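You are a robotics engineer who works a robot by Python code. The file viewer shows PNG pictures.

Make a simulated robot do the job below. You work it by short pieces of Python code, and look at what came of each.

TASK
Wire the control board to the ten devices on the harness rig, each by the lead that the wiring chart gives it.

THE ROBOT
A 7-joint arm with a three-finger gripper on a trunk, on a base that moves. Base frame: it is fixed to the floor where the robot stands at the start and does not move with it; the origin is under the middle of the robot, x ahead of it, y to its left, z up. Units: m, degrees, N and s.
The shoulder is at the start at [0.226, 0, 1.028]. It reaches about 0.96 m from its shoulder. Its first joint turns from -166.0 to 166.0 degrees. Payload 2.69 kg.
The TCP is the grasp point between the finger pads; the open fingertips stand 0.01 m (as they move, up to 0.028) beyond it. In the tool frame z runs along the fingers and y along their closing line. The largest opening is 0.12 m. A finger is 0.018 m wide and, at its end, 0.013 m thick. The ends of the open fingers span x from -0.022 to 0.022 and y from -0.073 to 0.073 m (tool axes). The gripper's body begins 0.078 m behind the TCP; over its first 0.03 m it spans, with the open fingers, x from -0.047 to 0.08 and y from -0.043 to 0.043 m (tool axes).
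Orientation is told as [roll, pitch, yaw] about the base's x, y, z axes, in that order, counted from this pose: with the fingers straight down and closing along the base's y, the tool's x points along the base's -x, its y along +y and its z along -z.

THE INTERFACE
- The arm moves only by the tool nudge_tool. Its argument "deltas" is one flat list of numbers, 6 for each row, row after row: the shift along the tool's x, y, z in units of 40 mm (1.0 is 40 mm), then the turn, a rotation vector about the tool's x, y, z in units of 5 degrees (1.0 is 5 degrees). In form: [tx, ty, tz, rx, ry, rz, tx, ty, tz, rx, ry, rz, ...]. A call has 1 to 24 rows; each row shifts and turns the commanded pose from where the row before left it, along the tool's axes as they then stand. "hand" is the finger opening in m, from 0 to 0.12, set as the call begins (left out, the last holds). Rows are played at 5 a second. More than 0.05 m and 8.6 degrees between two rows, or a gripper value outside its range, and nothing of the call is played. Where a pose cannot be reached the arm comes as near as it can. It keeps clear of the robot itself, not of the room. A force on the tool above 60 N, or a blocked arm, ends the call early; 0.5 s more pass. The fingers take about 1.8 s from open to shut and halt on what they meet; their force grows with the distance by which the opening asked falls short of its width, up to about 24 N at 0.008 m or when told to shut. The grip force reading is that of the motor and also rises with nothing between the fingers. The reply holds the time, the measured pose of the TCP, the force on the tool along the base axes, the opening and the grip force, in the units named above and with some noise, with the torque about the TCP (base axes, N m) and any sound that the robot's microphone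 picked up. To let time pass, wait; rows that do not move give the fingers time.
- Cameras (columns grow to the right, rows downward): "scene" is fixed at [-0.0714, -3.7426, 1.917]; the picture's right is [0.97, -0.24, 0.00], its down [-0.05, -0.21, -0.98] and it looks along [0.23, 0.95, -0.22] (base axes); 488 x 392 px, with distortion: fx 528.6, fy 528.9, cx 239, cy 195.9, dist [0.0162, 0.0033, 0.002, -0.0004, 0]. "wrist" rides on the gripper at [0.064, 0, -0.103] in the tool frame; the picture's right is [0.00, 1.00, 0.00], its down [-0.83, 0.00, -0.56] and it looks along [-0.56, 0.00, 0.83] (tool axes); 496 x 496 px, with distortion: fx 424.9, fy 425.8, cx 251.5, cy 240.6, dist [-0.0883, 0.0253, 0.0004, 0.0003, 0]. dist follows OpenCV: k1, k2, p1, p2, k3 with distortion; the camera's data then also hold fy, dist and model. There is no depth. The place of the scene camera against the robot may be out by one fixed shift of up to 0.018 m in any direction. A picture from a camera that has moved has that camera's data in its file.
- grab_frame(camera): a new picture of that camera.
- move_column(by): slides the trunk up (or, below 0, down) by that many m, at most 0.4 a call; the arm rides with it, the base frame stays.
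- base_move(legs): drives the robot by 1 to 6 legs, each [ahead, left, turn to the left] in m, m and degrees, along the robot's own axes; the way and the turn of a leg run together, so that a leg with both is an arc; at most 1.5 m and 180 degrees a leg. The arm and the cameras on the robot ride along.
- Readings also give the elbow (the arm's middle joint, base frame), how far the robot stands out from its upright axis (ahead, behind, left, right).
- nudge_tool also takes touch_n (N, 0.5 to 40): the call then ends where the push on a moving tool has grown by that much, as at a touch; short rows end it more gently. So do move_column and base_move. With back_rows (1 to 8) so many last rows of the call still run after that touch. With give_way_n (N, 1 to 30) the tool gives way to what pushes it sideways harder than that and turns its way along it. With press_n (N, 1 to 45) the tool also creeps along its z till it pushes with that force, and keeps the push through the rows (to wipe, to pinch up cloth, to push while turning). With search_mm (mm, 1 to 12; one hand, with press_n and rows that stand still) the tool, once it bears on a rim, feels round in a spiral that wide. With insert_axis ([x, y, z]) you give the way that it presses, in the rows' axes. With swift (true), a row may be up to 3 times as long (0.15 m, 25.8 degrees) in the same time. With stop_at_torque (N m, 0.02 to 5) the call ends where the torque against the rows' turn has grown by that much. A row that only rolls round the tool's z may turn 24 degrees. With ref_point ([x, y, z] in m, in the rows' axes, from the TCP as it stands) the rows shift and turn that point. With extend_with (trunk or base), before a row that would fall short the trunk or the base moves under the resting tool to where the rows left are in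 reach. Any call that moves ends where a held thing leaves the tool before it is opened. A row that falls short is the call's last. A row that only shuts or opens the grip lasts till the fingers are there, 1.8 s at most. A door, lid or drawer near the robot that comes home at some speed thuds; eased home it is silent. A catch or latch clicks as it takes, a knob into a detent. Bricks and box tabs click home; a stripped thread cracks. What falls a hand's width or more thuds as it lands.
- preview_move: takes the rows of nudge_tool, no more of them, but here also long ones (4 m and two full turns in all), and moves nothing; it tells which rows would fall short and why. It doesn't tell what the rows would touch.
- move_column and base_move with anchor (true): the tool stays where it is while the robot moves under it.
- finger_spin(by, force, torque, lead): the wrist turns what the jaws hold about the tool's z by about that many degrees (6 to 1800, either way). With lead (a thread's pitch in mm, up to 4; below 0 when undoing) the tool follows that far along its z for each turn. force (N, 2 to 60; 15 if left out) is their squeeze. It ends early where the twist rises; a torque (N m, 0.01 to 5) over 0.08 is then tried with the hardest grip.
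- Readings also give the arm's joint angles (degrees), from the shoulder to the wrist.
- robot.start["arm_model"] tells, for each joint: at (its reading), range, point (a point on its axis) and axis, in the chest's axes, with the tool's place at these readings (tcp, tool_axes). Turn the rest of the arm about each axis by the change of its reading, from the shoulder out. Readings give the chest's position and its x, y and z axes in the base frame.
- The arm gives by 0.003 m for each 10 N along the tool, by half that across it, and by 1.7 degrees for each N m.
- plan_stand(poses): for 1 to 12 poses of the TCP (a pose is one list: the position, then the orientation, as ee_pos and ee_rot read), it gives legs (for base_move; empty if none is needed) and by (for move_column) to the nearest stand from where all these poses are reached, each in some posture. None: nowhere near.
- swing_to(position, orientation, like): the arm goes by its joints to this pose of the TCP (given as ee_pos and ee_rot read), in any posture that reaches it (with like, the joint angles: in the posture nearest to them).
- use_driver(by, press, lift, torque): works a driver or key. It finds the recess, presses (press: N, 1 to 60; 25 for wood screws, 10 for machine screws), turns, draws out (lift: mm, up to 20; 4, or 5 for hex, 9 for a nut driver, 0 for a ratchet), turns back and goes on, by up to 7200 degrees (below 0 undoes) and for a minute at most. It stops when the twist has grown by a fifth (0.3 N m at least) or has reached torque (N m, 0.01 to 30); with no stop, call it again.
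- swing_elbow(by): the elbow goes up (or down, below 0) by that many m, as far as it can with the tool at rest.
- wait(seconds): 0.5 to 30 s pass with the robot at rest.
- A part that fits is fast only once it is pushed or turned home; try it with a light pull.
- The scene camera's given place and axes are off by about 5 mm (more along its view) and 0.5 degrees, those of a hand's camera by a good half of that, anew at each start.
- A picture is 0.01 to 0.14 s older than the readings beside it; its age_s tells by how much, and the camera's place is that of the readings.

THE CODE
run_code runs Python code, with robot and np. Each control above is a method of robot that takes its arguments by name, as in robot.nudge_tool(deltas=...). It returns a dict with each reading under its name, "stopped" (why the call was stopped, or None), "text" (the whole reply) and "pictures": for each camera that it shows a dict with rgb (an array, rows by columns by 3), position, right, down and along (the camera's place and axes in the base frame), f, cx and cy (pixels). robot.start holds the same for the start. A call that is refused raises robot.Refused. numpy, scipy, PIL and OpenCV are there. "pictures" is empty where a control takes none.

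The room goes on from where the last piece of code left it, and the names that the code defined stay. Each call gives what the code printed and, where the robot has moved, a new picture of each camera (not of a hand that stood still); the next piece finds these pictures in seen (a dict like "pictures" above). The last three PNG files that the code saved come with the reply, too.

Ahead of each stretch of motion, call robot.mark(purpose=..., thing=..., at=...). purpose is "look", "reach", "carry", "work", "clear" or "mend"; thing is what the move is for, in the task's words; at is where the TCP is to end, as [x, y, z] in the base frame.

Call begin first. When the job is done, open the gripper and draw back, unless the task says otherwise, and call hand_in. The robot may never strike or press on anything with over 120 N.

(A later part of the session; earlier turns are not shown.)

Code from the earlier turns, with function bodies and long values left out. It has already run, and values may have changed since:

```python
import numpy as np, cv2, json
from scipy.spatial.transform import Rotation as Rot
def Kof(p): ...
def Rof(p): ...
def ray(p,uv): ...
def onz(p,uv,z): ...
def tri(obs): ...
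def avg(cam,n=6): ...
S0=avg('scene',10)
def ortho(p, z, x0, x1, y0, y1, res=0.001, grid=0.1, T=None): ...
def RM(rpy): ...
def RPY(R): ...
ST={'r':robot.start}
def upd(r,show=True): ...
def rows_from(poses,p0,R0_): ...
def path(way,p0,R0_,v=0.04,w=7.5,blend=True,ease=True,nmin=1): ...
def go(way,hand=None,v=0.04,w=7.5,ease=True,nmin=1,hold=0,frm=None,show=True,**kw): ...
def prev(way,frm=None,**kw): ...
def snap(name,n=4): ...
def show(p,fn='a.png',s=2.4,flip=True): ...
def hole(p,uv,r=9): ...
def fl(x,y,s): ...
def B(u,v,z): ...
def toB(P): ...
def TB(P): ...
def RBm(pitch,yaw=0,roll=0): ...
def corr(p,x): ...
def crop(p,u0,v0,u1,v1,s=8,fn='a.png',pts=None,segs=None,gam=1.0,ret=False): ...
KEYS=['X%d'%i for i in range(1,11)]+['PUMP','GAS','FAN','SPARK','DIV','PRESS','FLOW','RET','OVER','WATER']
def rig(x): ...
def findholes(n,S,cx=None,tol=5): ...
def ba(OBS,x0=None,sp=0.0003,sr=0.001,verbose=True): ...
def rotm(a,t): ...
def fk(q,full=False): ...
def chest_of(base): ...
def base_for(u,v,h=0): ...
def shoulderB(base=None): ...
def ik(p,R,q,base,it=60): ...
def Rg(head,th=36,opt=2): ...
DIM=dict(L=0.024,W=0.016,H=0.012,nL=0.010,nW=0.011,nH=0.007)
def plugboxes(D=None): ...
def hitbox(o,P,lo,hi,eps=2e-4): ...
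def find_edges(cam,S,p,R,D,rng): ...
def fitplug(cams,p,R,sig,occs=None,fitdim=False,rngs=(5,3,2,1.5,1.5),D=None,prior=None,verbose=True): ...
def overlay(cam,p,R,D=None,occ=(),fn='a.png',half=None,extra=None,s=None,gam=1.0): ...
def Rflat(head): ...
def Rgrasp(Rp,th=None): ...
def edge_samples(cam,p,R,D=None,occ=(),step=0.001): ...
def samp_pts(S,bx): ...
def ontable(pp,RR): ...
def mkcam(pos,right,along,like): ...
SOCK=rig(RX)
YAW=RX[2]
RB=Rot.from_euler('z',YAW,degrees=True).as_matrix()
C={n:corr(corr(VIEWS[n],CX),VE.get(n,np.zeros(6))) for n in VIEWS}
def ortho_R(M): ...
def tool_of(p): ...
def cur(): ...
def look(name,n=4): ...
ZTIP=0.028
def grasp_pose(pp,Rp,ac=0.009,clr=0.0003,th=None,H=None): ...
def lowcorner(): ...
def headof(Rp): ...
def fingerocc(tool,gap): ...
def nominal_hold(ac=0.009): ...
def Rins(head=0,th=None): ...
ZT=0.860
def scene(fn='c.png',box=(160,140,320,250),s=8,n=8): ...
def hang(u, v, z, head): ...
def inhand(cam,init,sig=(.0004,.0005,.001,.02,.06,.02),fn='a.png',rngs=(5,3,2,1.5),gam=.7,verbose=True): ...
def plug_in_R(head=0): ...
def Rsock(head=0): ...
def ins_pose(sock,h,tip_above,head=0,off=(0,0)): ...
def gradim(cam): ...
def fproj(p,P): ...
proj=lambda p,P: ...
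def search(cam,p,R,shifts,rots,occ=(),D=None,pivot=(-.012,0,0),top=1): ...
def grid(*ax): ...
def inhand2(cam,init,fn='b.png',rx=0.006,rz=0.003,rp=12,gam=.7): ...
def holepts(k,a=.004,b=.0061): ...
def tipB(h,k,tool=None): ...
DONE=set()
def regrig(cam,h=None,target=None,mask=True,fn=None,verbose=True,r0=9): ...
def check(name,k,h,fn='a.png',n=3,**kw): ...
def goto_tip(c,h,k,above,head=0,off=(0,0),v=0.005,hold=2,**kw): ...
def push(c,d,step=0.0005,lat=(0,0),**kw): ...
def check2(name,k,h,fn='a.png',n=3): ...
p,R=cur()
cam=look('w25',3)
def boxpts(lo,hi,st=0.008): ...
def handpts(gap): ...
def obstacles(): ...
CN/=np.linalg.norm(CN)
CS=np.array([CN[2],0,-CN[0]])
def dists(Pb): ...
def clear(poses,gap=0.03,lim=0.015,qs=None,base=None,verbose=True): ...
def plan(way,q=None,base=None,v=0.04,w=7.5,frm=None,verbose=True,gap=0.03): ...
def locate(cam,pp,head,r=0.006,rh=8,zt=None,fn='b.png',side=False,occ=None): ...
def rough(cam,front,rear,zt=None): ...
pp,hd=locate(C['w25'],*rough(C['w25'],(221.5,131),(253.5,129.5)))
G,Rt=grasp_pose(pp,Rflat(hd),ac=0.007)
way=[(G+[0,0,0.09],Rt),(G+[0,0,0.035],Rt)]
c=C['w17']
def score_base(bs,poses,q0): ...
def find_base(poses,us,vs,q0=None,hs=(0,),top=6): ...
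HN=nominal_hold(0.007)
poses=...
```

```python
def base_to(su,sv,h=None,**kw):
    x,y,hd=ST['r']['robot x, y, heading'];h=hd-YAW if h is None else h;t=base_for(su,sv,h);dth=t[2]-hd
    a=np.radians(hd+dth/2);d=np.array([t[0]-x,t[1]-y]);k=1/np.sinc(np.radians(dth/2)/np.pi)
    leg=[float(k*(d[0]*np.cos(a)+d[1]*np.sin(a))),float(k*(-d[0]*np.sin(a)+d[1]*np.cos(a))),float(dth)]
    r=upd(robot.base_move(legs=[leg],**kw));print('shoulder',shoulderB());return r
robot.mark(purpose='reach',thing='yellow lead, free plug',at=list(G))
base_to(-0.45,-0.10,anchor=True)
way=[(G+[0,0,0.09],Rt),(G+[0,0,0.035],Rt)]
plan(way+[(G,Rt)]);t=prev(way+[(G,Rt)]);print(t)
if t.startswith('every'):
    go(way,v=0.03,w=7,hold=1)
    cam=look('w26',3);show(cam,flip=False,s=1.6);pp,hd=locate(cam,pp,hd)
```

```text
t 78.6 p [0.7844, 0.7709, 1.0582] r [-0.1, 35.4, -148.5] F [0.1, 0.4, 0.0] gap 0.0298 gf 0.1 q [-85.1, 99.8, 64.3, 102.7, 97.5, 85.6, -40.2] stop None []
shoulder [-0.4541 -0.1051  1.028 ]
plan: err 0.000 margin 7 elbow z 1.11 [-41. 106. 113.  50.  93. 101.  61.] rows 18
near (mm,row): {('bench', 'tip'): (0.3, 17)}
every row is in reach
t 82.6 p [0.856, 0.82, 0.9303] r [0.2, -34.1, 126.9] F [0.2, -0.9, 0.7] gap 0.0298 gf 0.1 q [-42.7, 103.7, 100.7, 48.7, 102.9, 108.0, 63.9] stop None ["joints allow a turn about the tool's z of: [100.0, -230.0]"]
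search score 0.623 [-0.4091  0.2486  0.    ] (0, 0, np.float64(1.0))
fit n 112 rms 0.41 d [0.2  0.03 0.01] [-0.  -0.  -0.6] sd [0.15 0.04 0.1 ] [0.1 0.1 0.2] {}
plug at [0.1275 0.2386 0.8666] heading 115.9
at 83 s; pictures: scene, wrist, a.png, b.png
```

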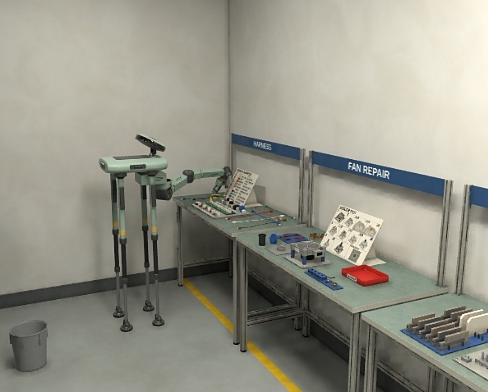

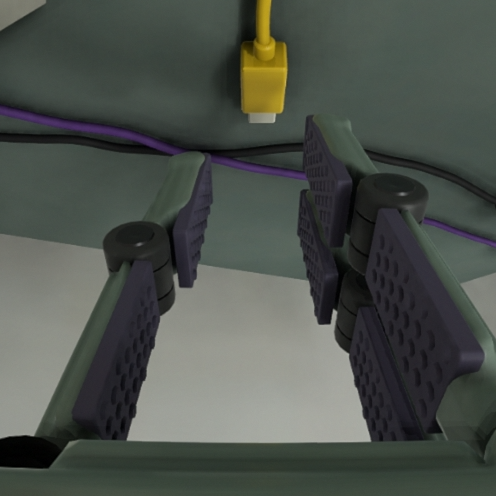

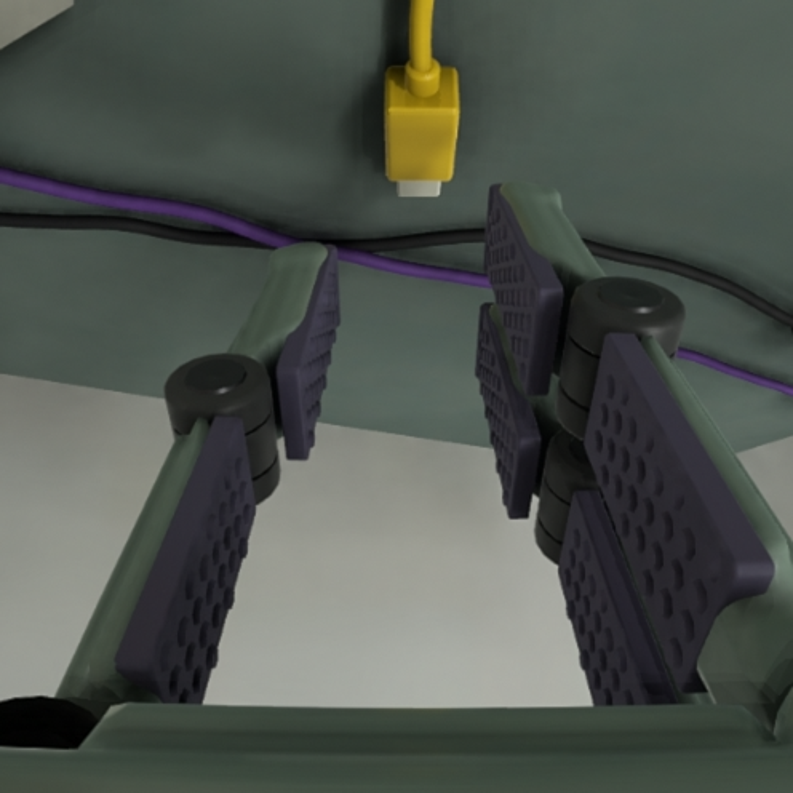

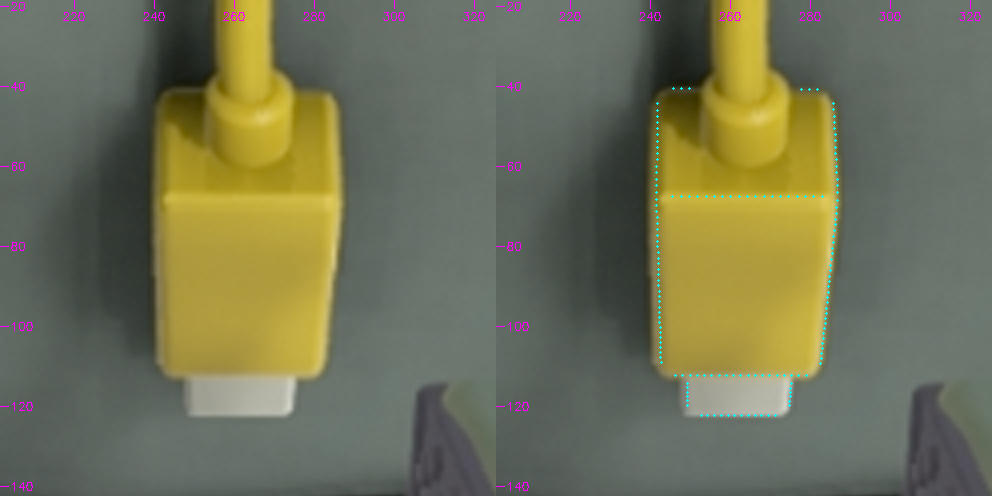

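```python
def descend(pp,hd,ac=0.007,zt=None,th=None,name='t',side=False,fn='b.png'):
    zt=ZT if zt is None else zt;H=DIM['W'] if side else DIM['H']
    G,Rt=grasp_pose(np.array([pp[0],pp[1],zt+H/2]),Rflat(hd),ac=ac,clr=0,th=th,H=H);p,R=cur();dz=p[2]-G[2]
    n=max(2,int(np.ceil((dz-.003)/.005)));zs=list(np.linspace(dz,.003,n+1)[1:])+list(np.arange(.002,-.0045,-.001))
    rv=Rot.from_matrix(R.T@Rt).as_rotvec();ps=[]
    for i,z in enumerate(zs):
        s=min(1,(i+1)/max(1,n*.6));xy=p+(G-p)*s;ps.append((np.array([xy[0],xy[1],G[2]+z]),R@Rot.from_rotvec(rv*s).as_matrix()))
    r=upd(robot.nudge_tool(deltas=rows_from(ps,p,R),touch_n=3));lc=lowcorner();print('corner',lc)
    cam=look(name,2);z0=lc[2]-0.0003 if r['stopped'] and abs(lc[2]-zt)<.003 else zt
    pp,hd=locate(cam,pp,hd,r=.004,rh=4,zt=z0,side=side,fn=fn);p,R=cam['tool'];Rp=Rflat(hd)
    cc=Rp.T@(p+R@[.009,0,ZTIP]-pp)+[.024,0,H/2];print('finger corner a,lat,h',(cc*1e3).round(1))
    h=(R.T@(pp-p),R.T@Rp);h[0][1]=0;e=Rot.from_matrix(h[1]@Rgrasp(np.eye(3))).as_rotvec()
    return (h[0],Rot.from_rotvec([0,e[1],0]).as_matrix()@Rgrasp(np.eye(3)).T),cc
def grip(h,name='g',hand=0.012,fn='a.png'):
    upd(robot.nudge_tool(deltas=[0]*6,hand=hand));cam=look(name,2)
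    return inhand2(cam,h,fn=fn,rx=.001,rz=.001,rp=2)
h,cc=descend(pp,hd,name='w27')
if 0.0045<cc[0]<0.009 and abs(cc[1])<0.004: HOLD=grip(h,'w28')
```

```text
t 85.9 p [0.8508, 0.8161, 0.8964] r [0.1, -34.0, 127.5] F [0.6, -0.1, 0.2] gap 0.0298 gf 0.1 q [-44.1, 101.4, 101.4, 52.1, 103.0, 106.5, 60.2] stop stopped in row 14: the force on the tool changed by as much as was asked; the commanded pose now lies on the row's line, as far along as the tool got ["joints allow a turn about the tool's z of: [110.0, -230.0]", "stopped in row 14: the force on the tool changed by as much as was asked; the commanded pose now lies on the row's line, as far along as the tool got"]
corner [0.1243 0.205  0.8602]
search score 0.571 [-1.9  0.2  0. ] (0, 0, np.float64(0.5))
fit n 108 rms 0.42 d [-0.04  0.13  0.08] [-0.  -0.  -0.4] sd [0.2  0.05 0.1 ] [0.1 0.1 0.3] {}
plug at [0.1281 0.2367 0.8665] heading 116.0
finger corner a,lat,h [8.  2.3 7.5]
t 86.4 p [0.8538, 0.8164, 0.8954] r [0.1, -34.0, 127.5] F [0.0, -0.6, 0.5] gap 0.016 gf 8.6 q [-43.7, 101.4, 101.5, 51.5, 103.1, 106.5, 60.6] stop None ['mean force: [0.11, 0.18, 0.37]', "joints allow a turn about the tool's z of: [110.0, -230.0]"]
search score 0.514 [-1.   0.   0.8] (0, np.float64(0.0), 0)
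fit n 108 rms 0.25 d [-0.94 -0.06  0.81] [-0.   1.4 -0.1] sd [0.41 0.05 0.26] [0.5 0.4 0.2] {}
in hand [-2.9  -0.08 35.56] tip [-10.89  -0.11  41.24] turn [0.1 1.4 0.1] finger corner a,h [9.9 5.8]
at 86 s; pictures: scene, wrist, b.png, a.png
```

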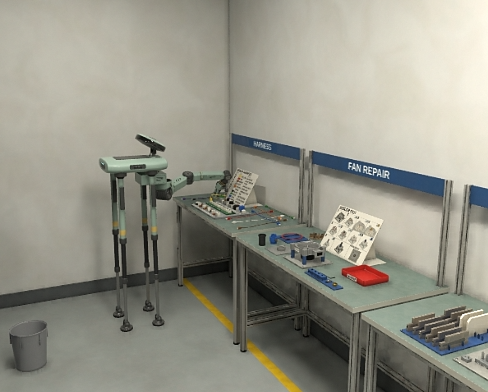

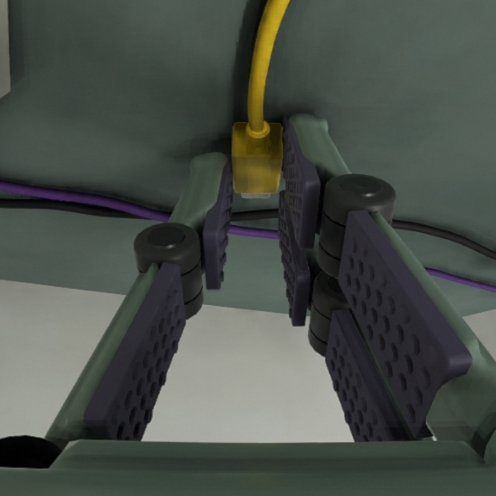

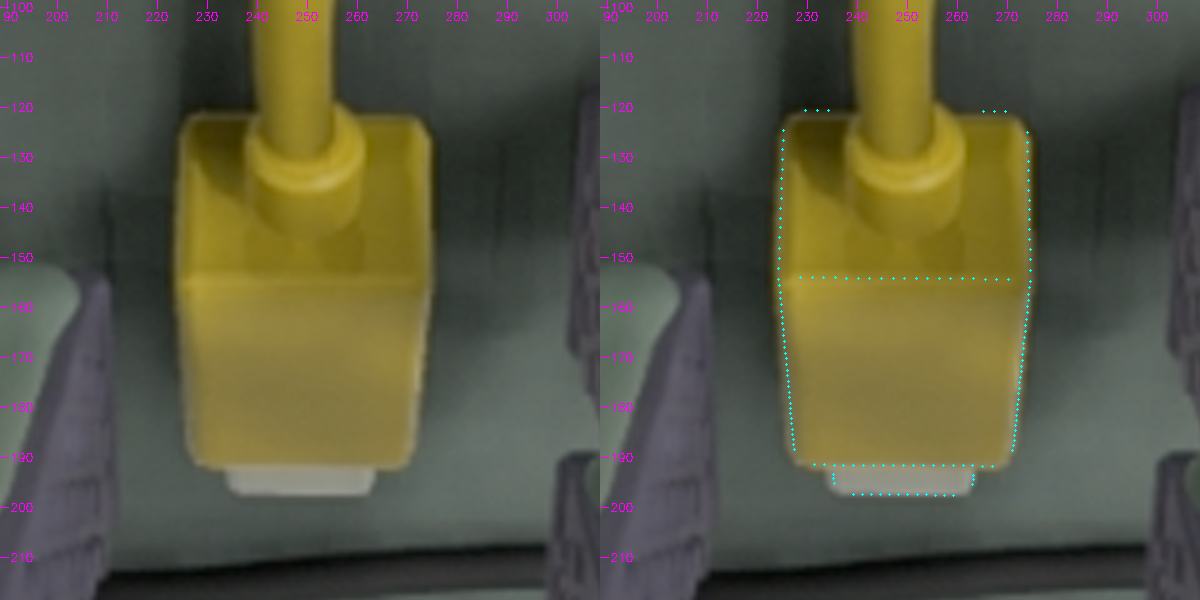

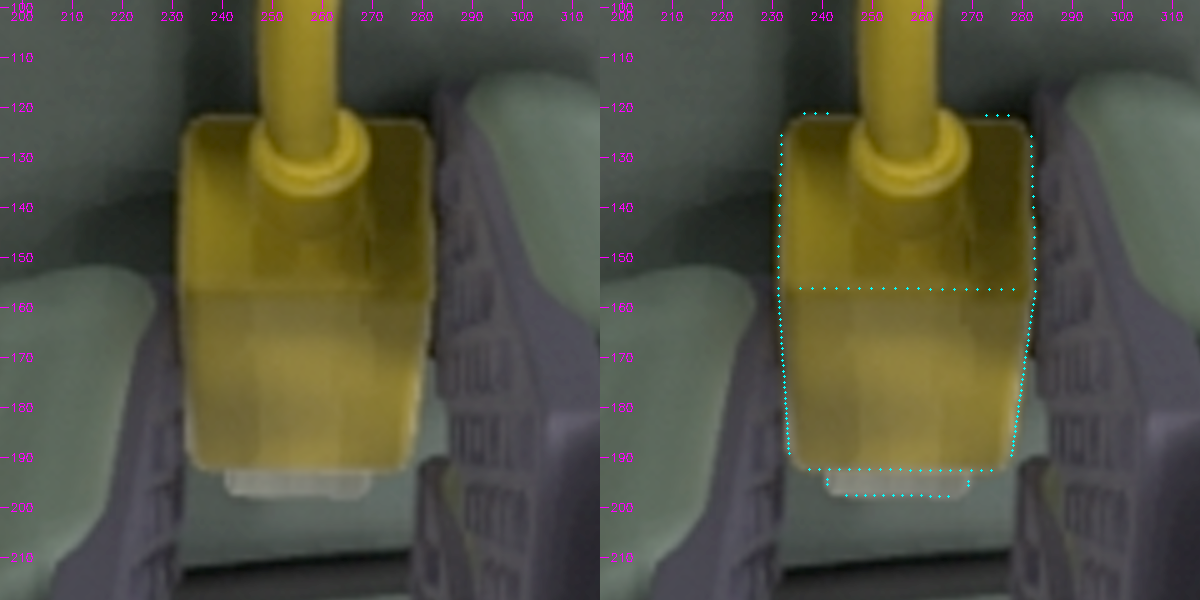

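```python
HOLD=h
def ready(k,h,above=0.012,head=0):
    T,Rt=ins_pose(k,h,above,head);return [(T+[0,0,0.03],Rt),(T,Rt)]
p,R=cur()
way=[(p+[0,0,0.035],R),(B(0.09,0.15,1.06),RBm(5,145)),(B(0.06,-0.02,1.10),RBm(45,178)),(B(0.075,-0.11,1.04),Rins())]+ready('GAS',HOLD)
plan(way,gap=.016);t=prev(way);print(t)
robot.mark(purpose='carry',thing='yellow lead to gas valve',at=list(way[-1][0]))
if t.startswith('every'):
    go(way,v=0.025,w=5,hold=2)
    c,h=check('w29','GAS',HOLD);scene(box=(170,160,270,230),s=12)
```

```text
plan: err 0.000 margin 8 elbow z 1.10 [-68. 101.  86. 135. 135.  69. -82.] rows 21
near (mm,row): {('dev GAS', 'tip'): (3.0, 20), ('dev FAN', 'tip'): (6.0, 20), ('socket GAS', 'tip'): (9, 0)}
every row is in reach
t 90.3 p [0.821, 0.659, 1.0787] r [-3.1, 25.2, 171.9] F [0.5, 0.9, -1.0] gap 0.0167 gf 8.8 q [-75.0, 104.4, 63.2, 95.7, 78.4, 89.6, -8.7] stop None ["joints allow a turn about the tool's z of: [180.0, -150.0]"]
t 93.9 p [0.8585, 0.4815, 0.9451] r [0.3, 56.1, -168.6] F [0.1, 0.4, 0.3] gap 0.0167 gf 9.4 q [-68.6, 98.5, 84.9, 136.4, 135.4, 70.7, -80.0] stop None ['mean force: [0.25, -0.02, -0.21]', "joints allow a turn about the tool's z of: [270.0, -140.0]"]
search score 0.558 [0.5  0.   0.45] (0, np.float64(2.0), 0)
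fit n 108 rms 0.32 d [-0.28 -0.16  0.1 ] [ 0.5 -0.4 -0.9] sd [0.46 0.05 0.27] [0.5 0.4 0.2] {}
in hand [-4.09 -0.35 37.66] tip [-12.07  -0.51  43.35] turn [0.2 1.5 1. ] finger corner a,h [7.7 6.8]
reg {'PUMP': 39, 'FAN': 15, 'GAS': 12} rms 0.15 shift [-0.72 -0.91 -0.24] [-0.07 -0.    0.04]
tip rel socket mm [-5.57 -0.74 11.68] tilt [ 0.8 -1.5 -0.8]
at 94 s; pictures: scene, wrist, a.png, c.png
```

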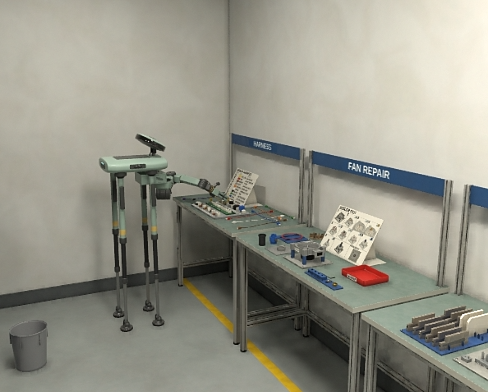

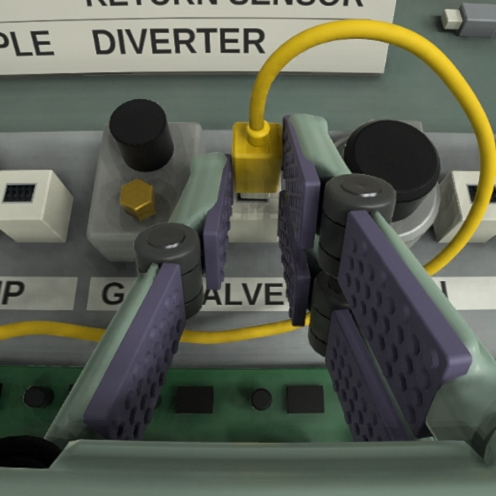

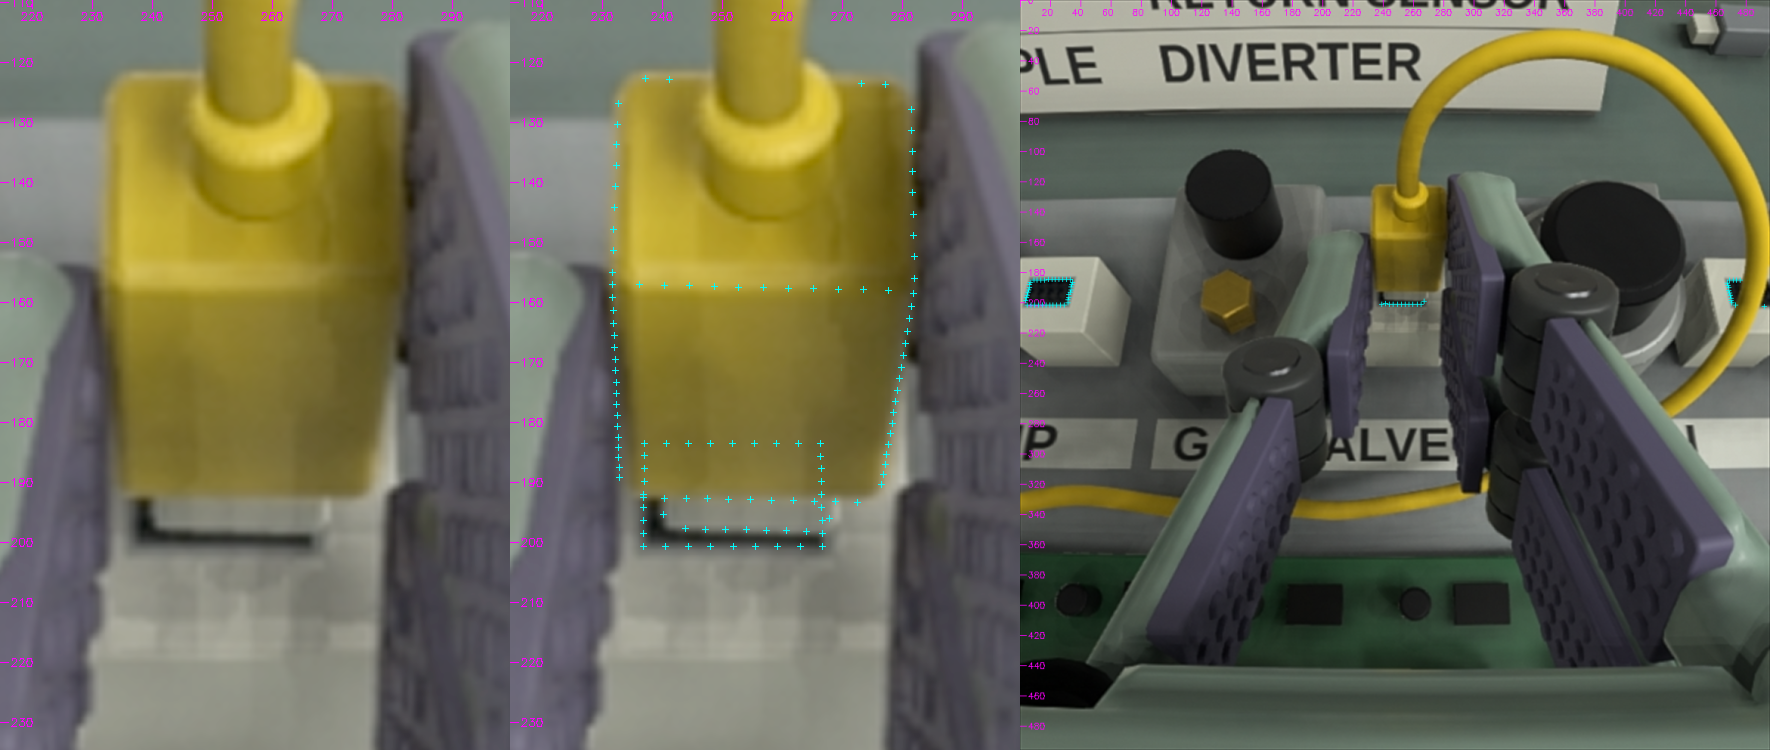

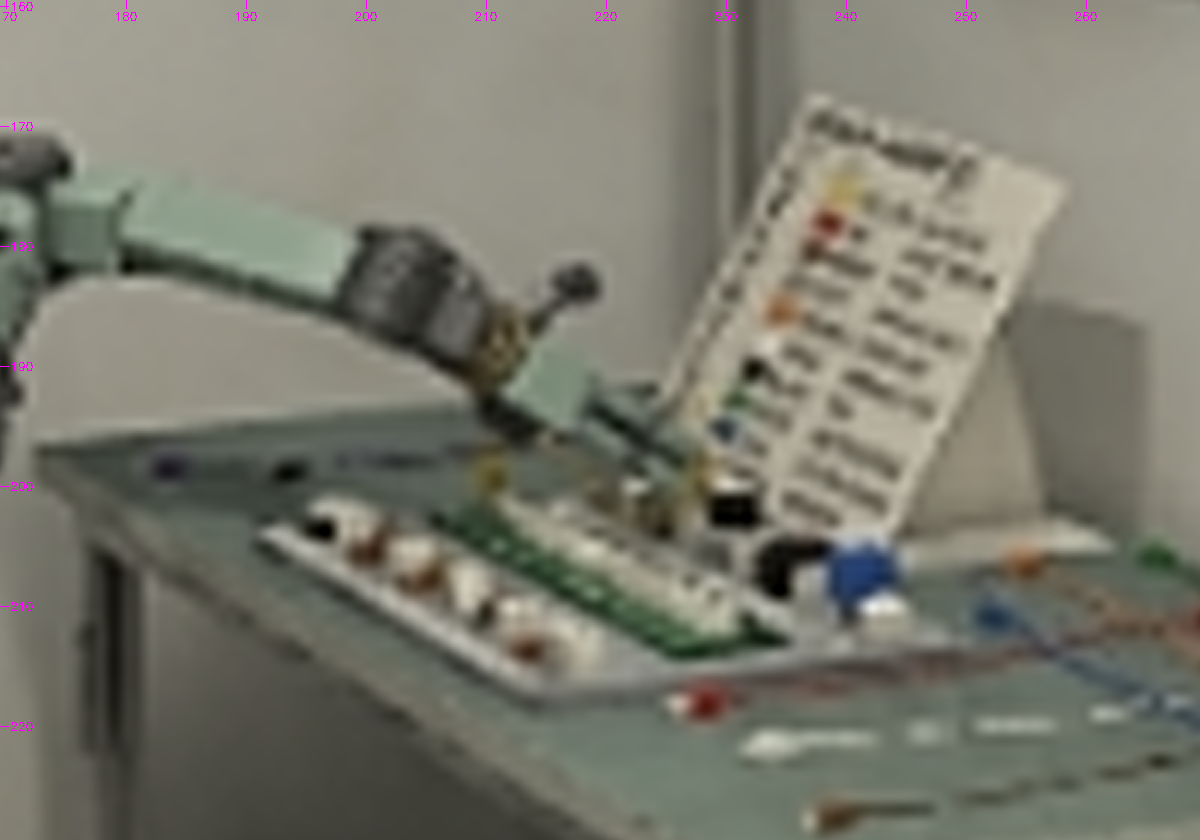

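```python
HOLD=h
goto_tip(c,HOLD,'GAS',0.003)
c,h=check('w30','GAS',HOLD,rx=.002,rz=.0015,rp=3)
```

```text
t 95.2 p [0.8638, 0.4843, 0.9344] r [1.6, 54.7, -166.6] F [-0.6, 0.7, -0.2] gap 0.0167 gf 9.4 q [-67.9, 97.7, 85.8, 135.0, 134.9, 70.6, -80.1] stop None ['mean force: [0.21, 0.45, 0.11]', "joints allow a turn about the tool's z of: [270.0, -140.0]"]
search score 0.542 [ 0.  0. -0.] (0, np.float64(1.0), 0)
fit n 106 rms 0.29 d [-0.06 -0.    0.06] [ 0.1 -0.5 -0.2] sd [0.46 0.05 0.26] [0.5 0.3 0.3] {}
in hand [-4.02 -0.4  37.66] tip [-11.95  -0.59  43.42] turn [0.2 2.  1.2] finger corner a,h [7.8 6.7]
reg {'PUMP': 23, 'GAS': 4} rms 0.18 shift [-0.89 -1.11 -0.79] [-0.04  0.06 -0.14]
tip rel socket mm [-0.77  1.22  1.61] tilt [ 0.1 -0.7  0. ]
at 95 s; pictures: scene, wrist, a.png
```

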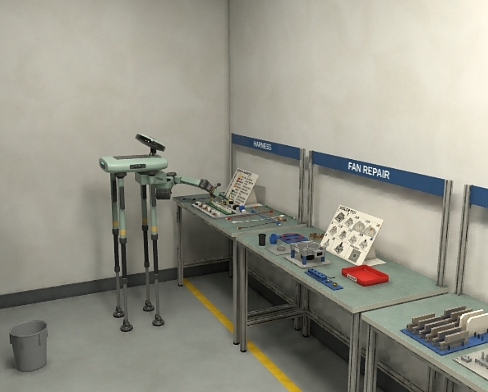

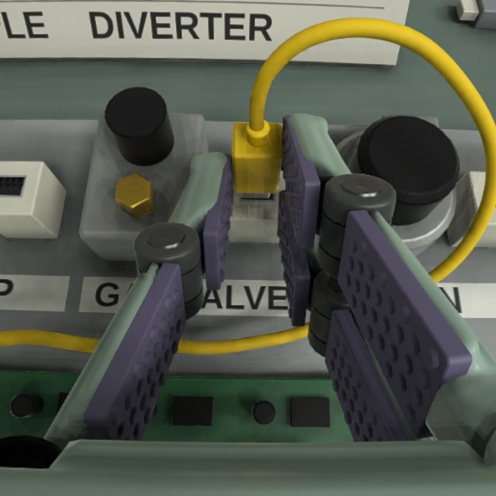

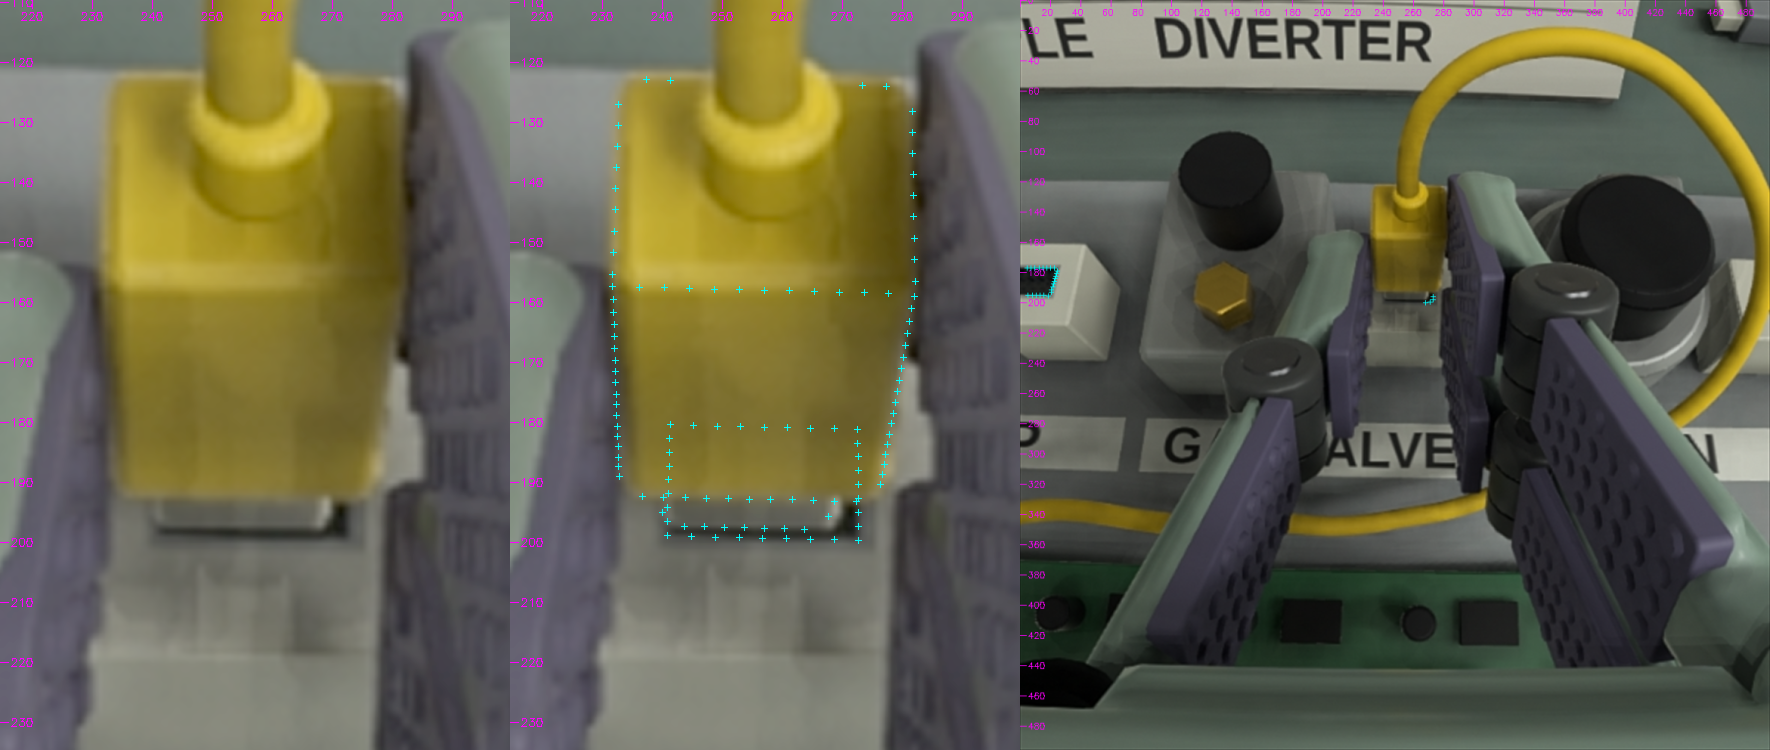

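```python
def flat_h(h):
    e=Rot.from_matrix(h[1]@Rgrasp(np.eye(3)).T.T).as_rotvec();p=h[0].copy();p[1]=0
    return (p,Rot.from_rotvec([0,e[1],0]).as_matrix()@Rgrasp(np.eye(3)).T)
def inhand2(cam,init,fn='b.png',rx=0.006,rz=0.003,rp=12,gam=.7):
    init=flat_h(init);p,R=cam['tool'];occ=fingerocc(cam['tool'],cam['gap']);D=dict(DIM,W=0.01545)
    pp,Rp=search(cam,p+R@init[0],R@init[1],grid(np.arange(-rx,rx+1e-6,.0005),[0],np.arange(-rz,rz+1e-6,.00015)),[(0,a,0) for a in np.arange(-rp,rp+.1,1)],occ,D)
    pp,Rp,DD=fitplug([cam],pp,Rp,[.002,.00006,.001,.004,.05,.002],occs=[occ],rngs=(2,1.5,1.2),D=D,verbose=False)
    h=(R.T@(pp-p),R.T@Rp)
    if fn: overlay(cam,pp,Rp,DD,occ=occ,fn=fn,gam=gam)
    e=Rot.from_matrix(h[1]@Rgrasp(np.eye(3))).as_rotvec()
    c=h[1].T@(np.array([.009,0,ZTIP])-h[0])+[.024,0,DIM['H']/2]
    print('in hand',(h[0]*1e3).round(2),'tip',((h[0]+h[1][:,0]*DIM['nL'])*1e3).round(2),'turn',np.degrees(e).round(1),'finger corner a,h',(c[[0,2]]*1e3).round(1))
    return h
HOLD=inhand2(C['w30'],h,rx=.001,rz=.001,rp=2,fn=None);t,a=tipB(HOLD,'GAS',c['tool']);print(t,a)
def enter(c,h,k,depth=0.004,gain=0.8):
    t,a=tipB(h,k,c['tool']);p,R=c['tool'];l=-gain*RB@[t[0],t[1],0]*1e-3;z=t[2]*1e-3
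    zs=[0,0]+list(np.arange(.0007,z+depth+1e-5,.0007))
    r=upd(robot.nudge_tool(deltas=rows_from([(p+l-[0,0,d],R) for d in zs[1:]],p,R),touch_n=3));return r
robot.mark(purpose='work',thing='yellow plug into gas valve socket',at=list(ins_pose('GAS',HOLD,-DIM['nL'])[0]))
enter(c,HOLD,'GAS')
c=check2('w31','GAS',HOLD)
```

```text
search score 0.542 [ 0.5  0.  -0.4] (0, np.float64(0.0), 0)
in hand [-4.02  0.   37.67] tip [-11.95   0.    43.42] turn [-0.1  1.9  0.1] finger corner a,h [7.8 6.7]
[-0.77    0.6241  1.6162] [-1.0497 -0.6692  0.4488]
t 97.0 p [0.8649, 0.4839, 0.9337] r [1.6, 54.7, -166.6] F [-0.1, -0.2, -0.5] gap 0.0159 gf 9.4 q [-67.8, 97.5, 86.0, 134.9, 135.2, 70.7, -80.2] stop stopped in row 7: the force on the tool changed by as much as was asked; the commanded pose now lies on the row's line, as far along as the tool got ["joints allow a turn about the tool's z of: [270.0, -140.0]", "stopped in row 7: the force on the tool changed by as much as was asked; the commanded pose now lies on the row's line, as far along as the tool got"]
reg {'PUMP': 21, 'GAS': 4} rms 0.22 shift [-1.17 -1.82 -2.02] [-0.09  0.   -0.02]
tip rel socket mm (if unslipped) [-0.13 -0.03 -0.08] tilt [-1.  -0.6  0.5]
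at 97 s; pictures: scene, wrist, a.png
```

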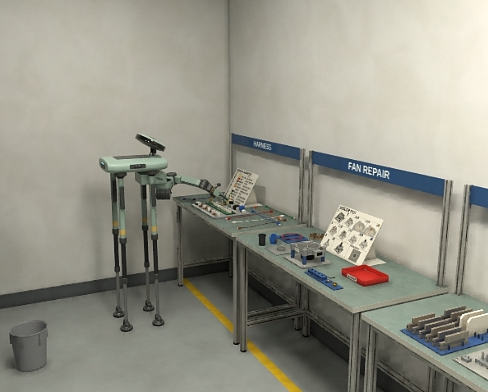

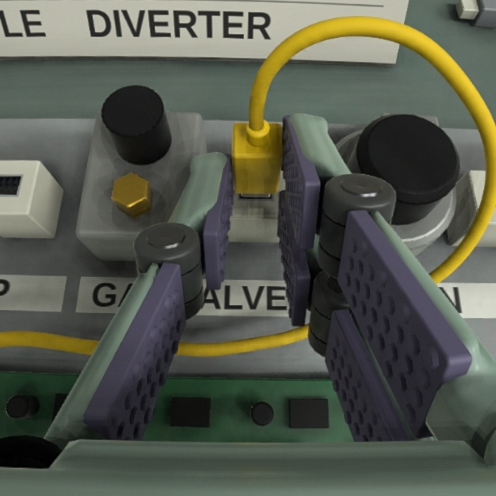

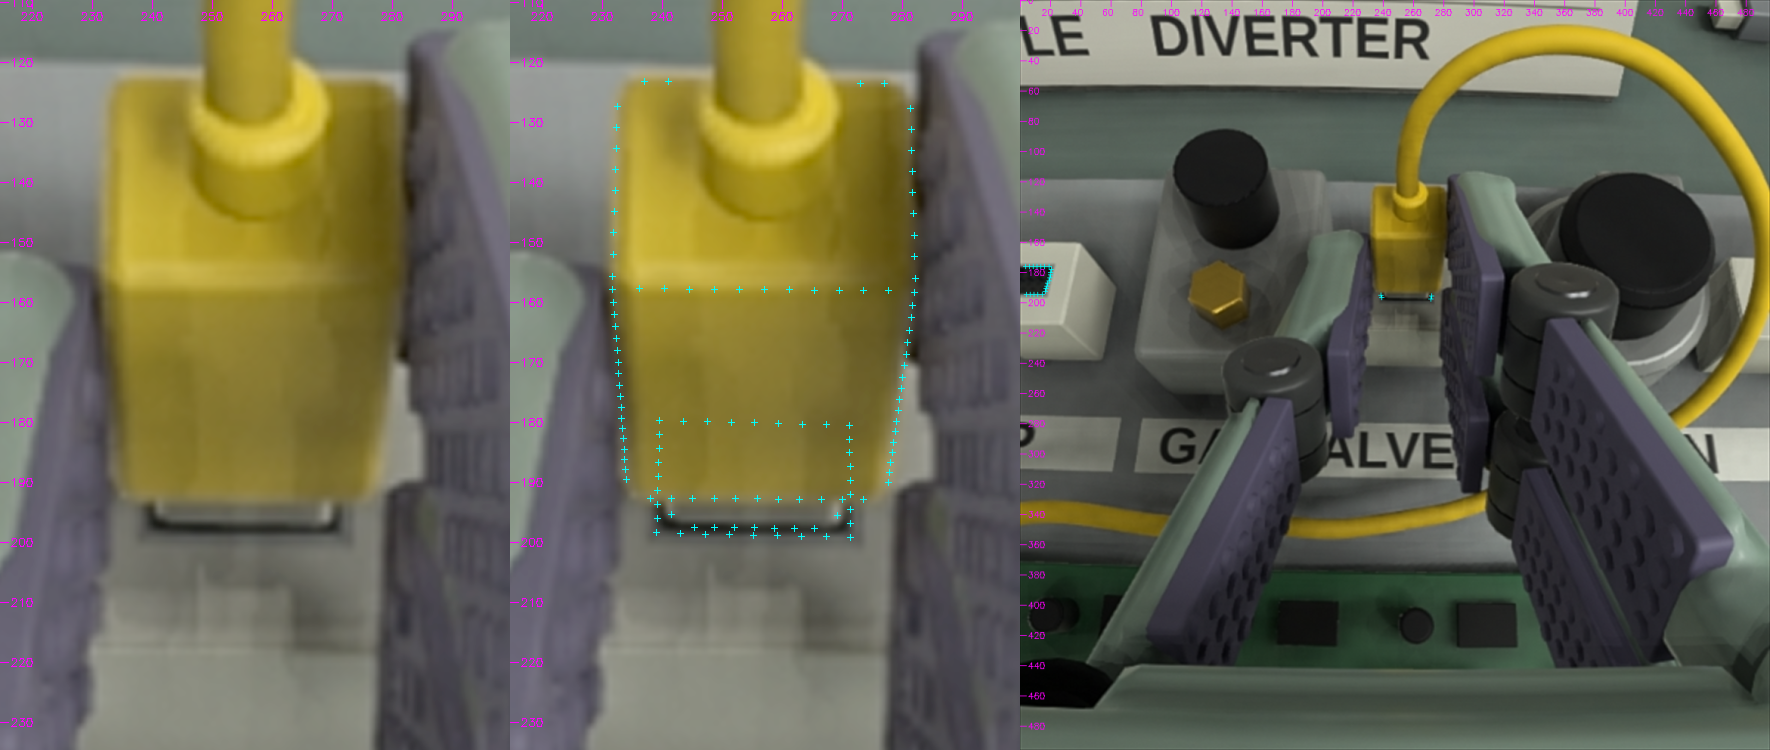

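```python
push(c,0.016,step=0.001,touch_n=20,hand=0.008)
c=check2('w32','GAS',HOLD)
```

```text
t 100.5 p [0.8625, 0.4827, 0.9261] r [1.7, 55.5, -166.8] F [-4.6, -1.1, 12.7] gap 0.0159 gf 24.0 q [-67.6, 96.3, 87.7, 135.4, 138.3, 70.8, -81.0] stop None ["joints allow a turn about the tool's z of: [270.0, -140.0]", 'heard: snap']
reg {'PUMP': 12} rms 0.16 shift [-1.91  0.05 -1.12] [-0.07 -0.   -0.06]
tip rel socket mm (if unslipped) [ 0.22  0.2  -8.56] tilt [-1.  -1.5  0.4]
at 100 s; pictures: scene, wrist, a.png
```

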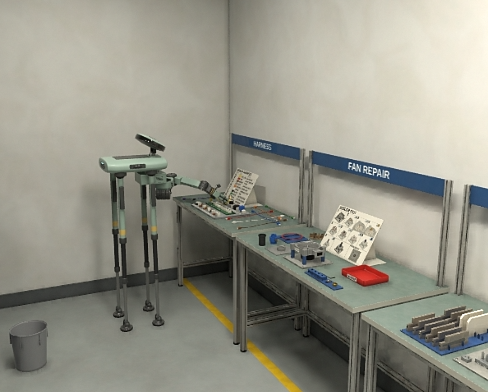

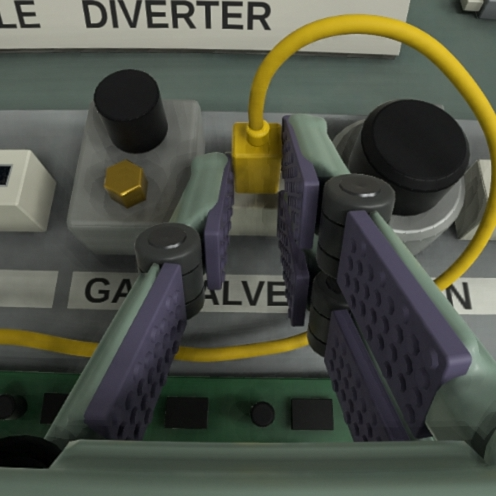

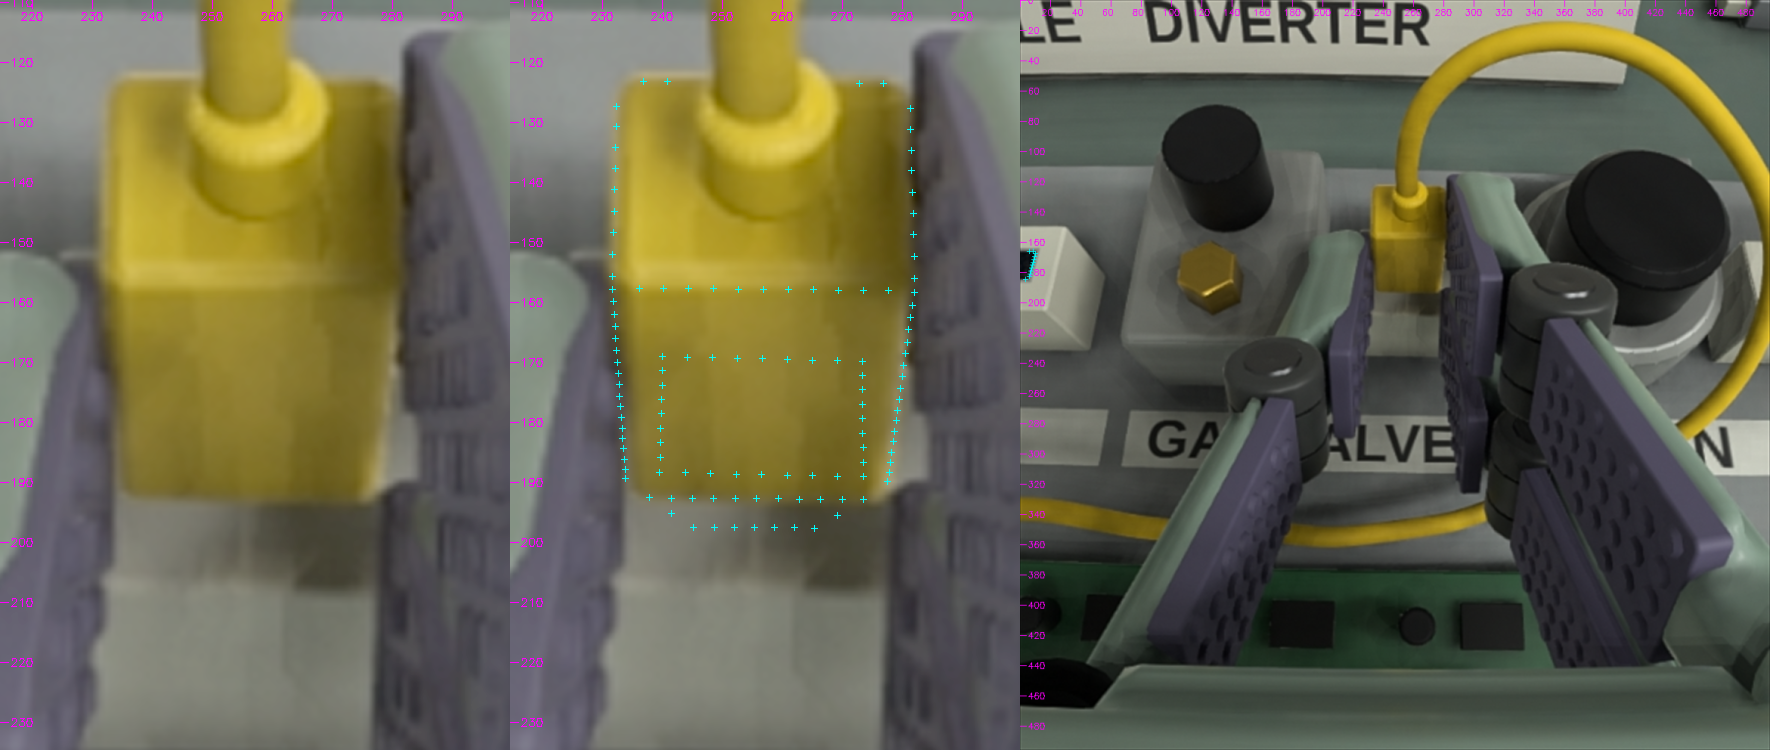

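```python
def pull():
    f=ST['r']['wrist_force'][2];d=(max(f,0)+3.5)/1.8*1e-3;p,R=cur()
    r=upd(robot.nudge_tool(deltas=rows_from([(p+[0,0,d*s],R) for s in (.3,.6,.85,1,1,1)],p,R)));p1,_=cur()
    print('pull: commanded %.1f mm, rose %.1f mm, force'%(d*1e3,(p1-p)[2]*1e3),r.get('mean force'));return r.get('mean force')[2]<-1 and (p1-p)[2]<0.002
def release(k,thing,hand=0.026):
    DONE.add(k);p,R=cur();back=(p-R[:,2]*0.035+[0,0,0.02],R)
    robot.mark(purpose='clear',thing=thing,at=list(back[0]));upd(robot.nudge_tool(deltas=[0]*6,hand=hand));return back
ok=pull();print(ok)
pp,hd=B(-0.149,0.303,ZT+.0066),180
G,Rt=grasp_pose(pp,Rflat(hd),ac=0.0065)
p,R=cur()
way=[(p-R[:,2]*0.035+[0,0,0.02],R),(B(0.0,-0.08,1.06),Rins()),(B(-0.09,0.22,1.05),RBm(-5,180)),(G+[0,0,0.035],Rt)]
plan(way+[(G,Rt)]);t=prev(way+[(G,Rt)]);print(t)
if ok and t.startswith('every'):
    release('GAS','yellow plug in gas valve socket')
    robot.mark(purpose='reach',thing='purple lead, near plug',at=list(G))
    go(way,v=0.04,w=7,hand=0.03,hold=1)
    cam=look('w33',3);show(cam,flip=False,s=1.6);pp,hd=locate(cam,pp,hd,r=.01,rh=15)
```

```text
t 101.7 p [0.8649, 0.4835, 0.9262] r [1.6, 54.4, -166.8] F [-3.1, -1.1, -2.3] gap 0.0159 gf 23.7 q [-67.5, 96.8, 86.9, 134.9, 136.1, 70.8, -80.1] stop None ['mean force: [-2.87, -0.84, -2.23]', "joints allow a turn about the tool's z of: [270.0, -140.0]"]
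pull: commanded 9.0 mm, rose 0.9 mm, force [-2.87, -0.84, -2.23]
True
plan: err 0.000 margin 1 elbow z 1.10 [-76. 112. 111.  73.  68. 111.  10.] rows 18
near (mm,row): {('dev GAS', 'tip'): (-1.1, 0), ('dev FAN', 'tip'): (1.7, 0), ('bench', 'tip'): (0.3, 17)}
every row is in reach
t 102.4 p [0.8664, 0.4816, 0.9266] r [1.6, 54.4, -166.3] F [-0.5, -1.7, 1.6] gap 0.0261 gf 0.1 q [-67.1, 96.8, 86.8, 134.7, 136.1, 71.4, -80.6] stop None ['mean force: [-0.85, -0.82, -1.08]', "joints allow a turn about the tool's z of: [270.0, -140.0]"]
t 106.7 p [0.5802, 0.8518, 0.932] r [-0.1, -33.9, -168.5] F [0.0, 0.1, 0.0] gap 0.0298 gf 0.0 q [-77.9, 113.1, 106.7, 72.9, 68.8, 115.4, 10.5] stop None ["joints allow a turn about the tool's z of: [160.0, -90.0]"]
search score 0.540 [-3.6628  0.0061  0.    ] (0, 0, np.float64(0.0))
fit n 112 rms 0.34 d [ 0.11 -0.08 -0.  ] [-0.   0.   0.1] sd [0.14 0.04 0.1 ] [0.1 0.1 0.2] {}
plug at [-0.1454  0.303   0.8665] heading -179.9
at 107 s; pictures: scene, wrist, a.png, b.png
```

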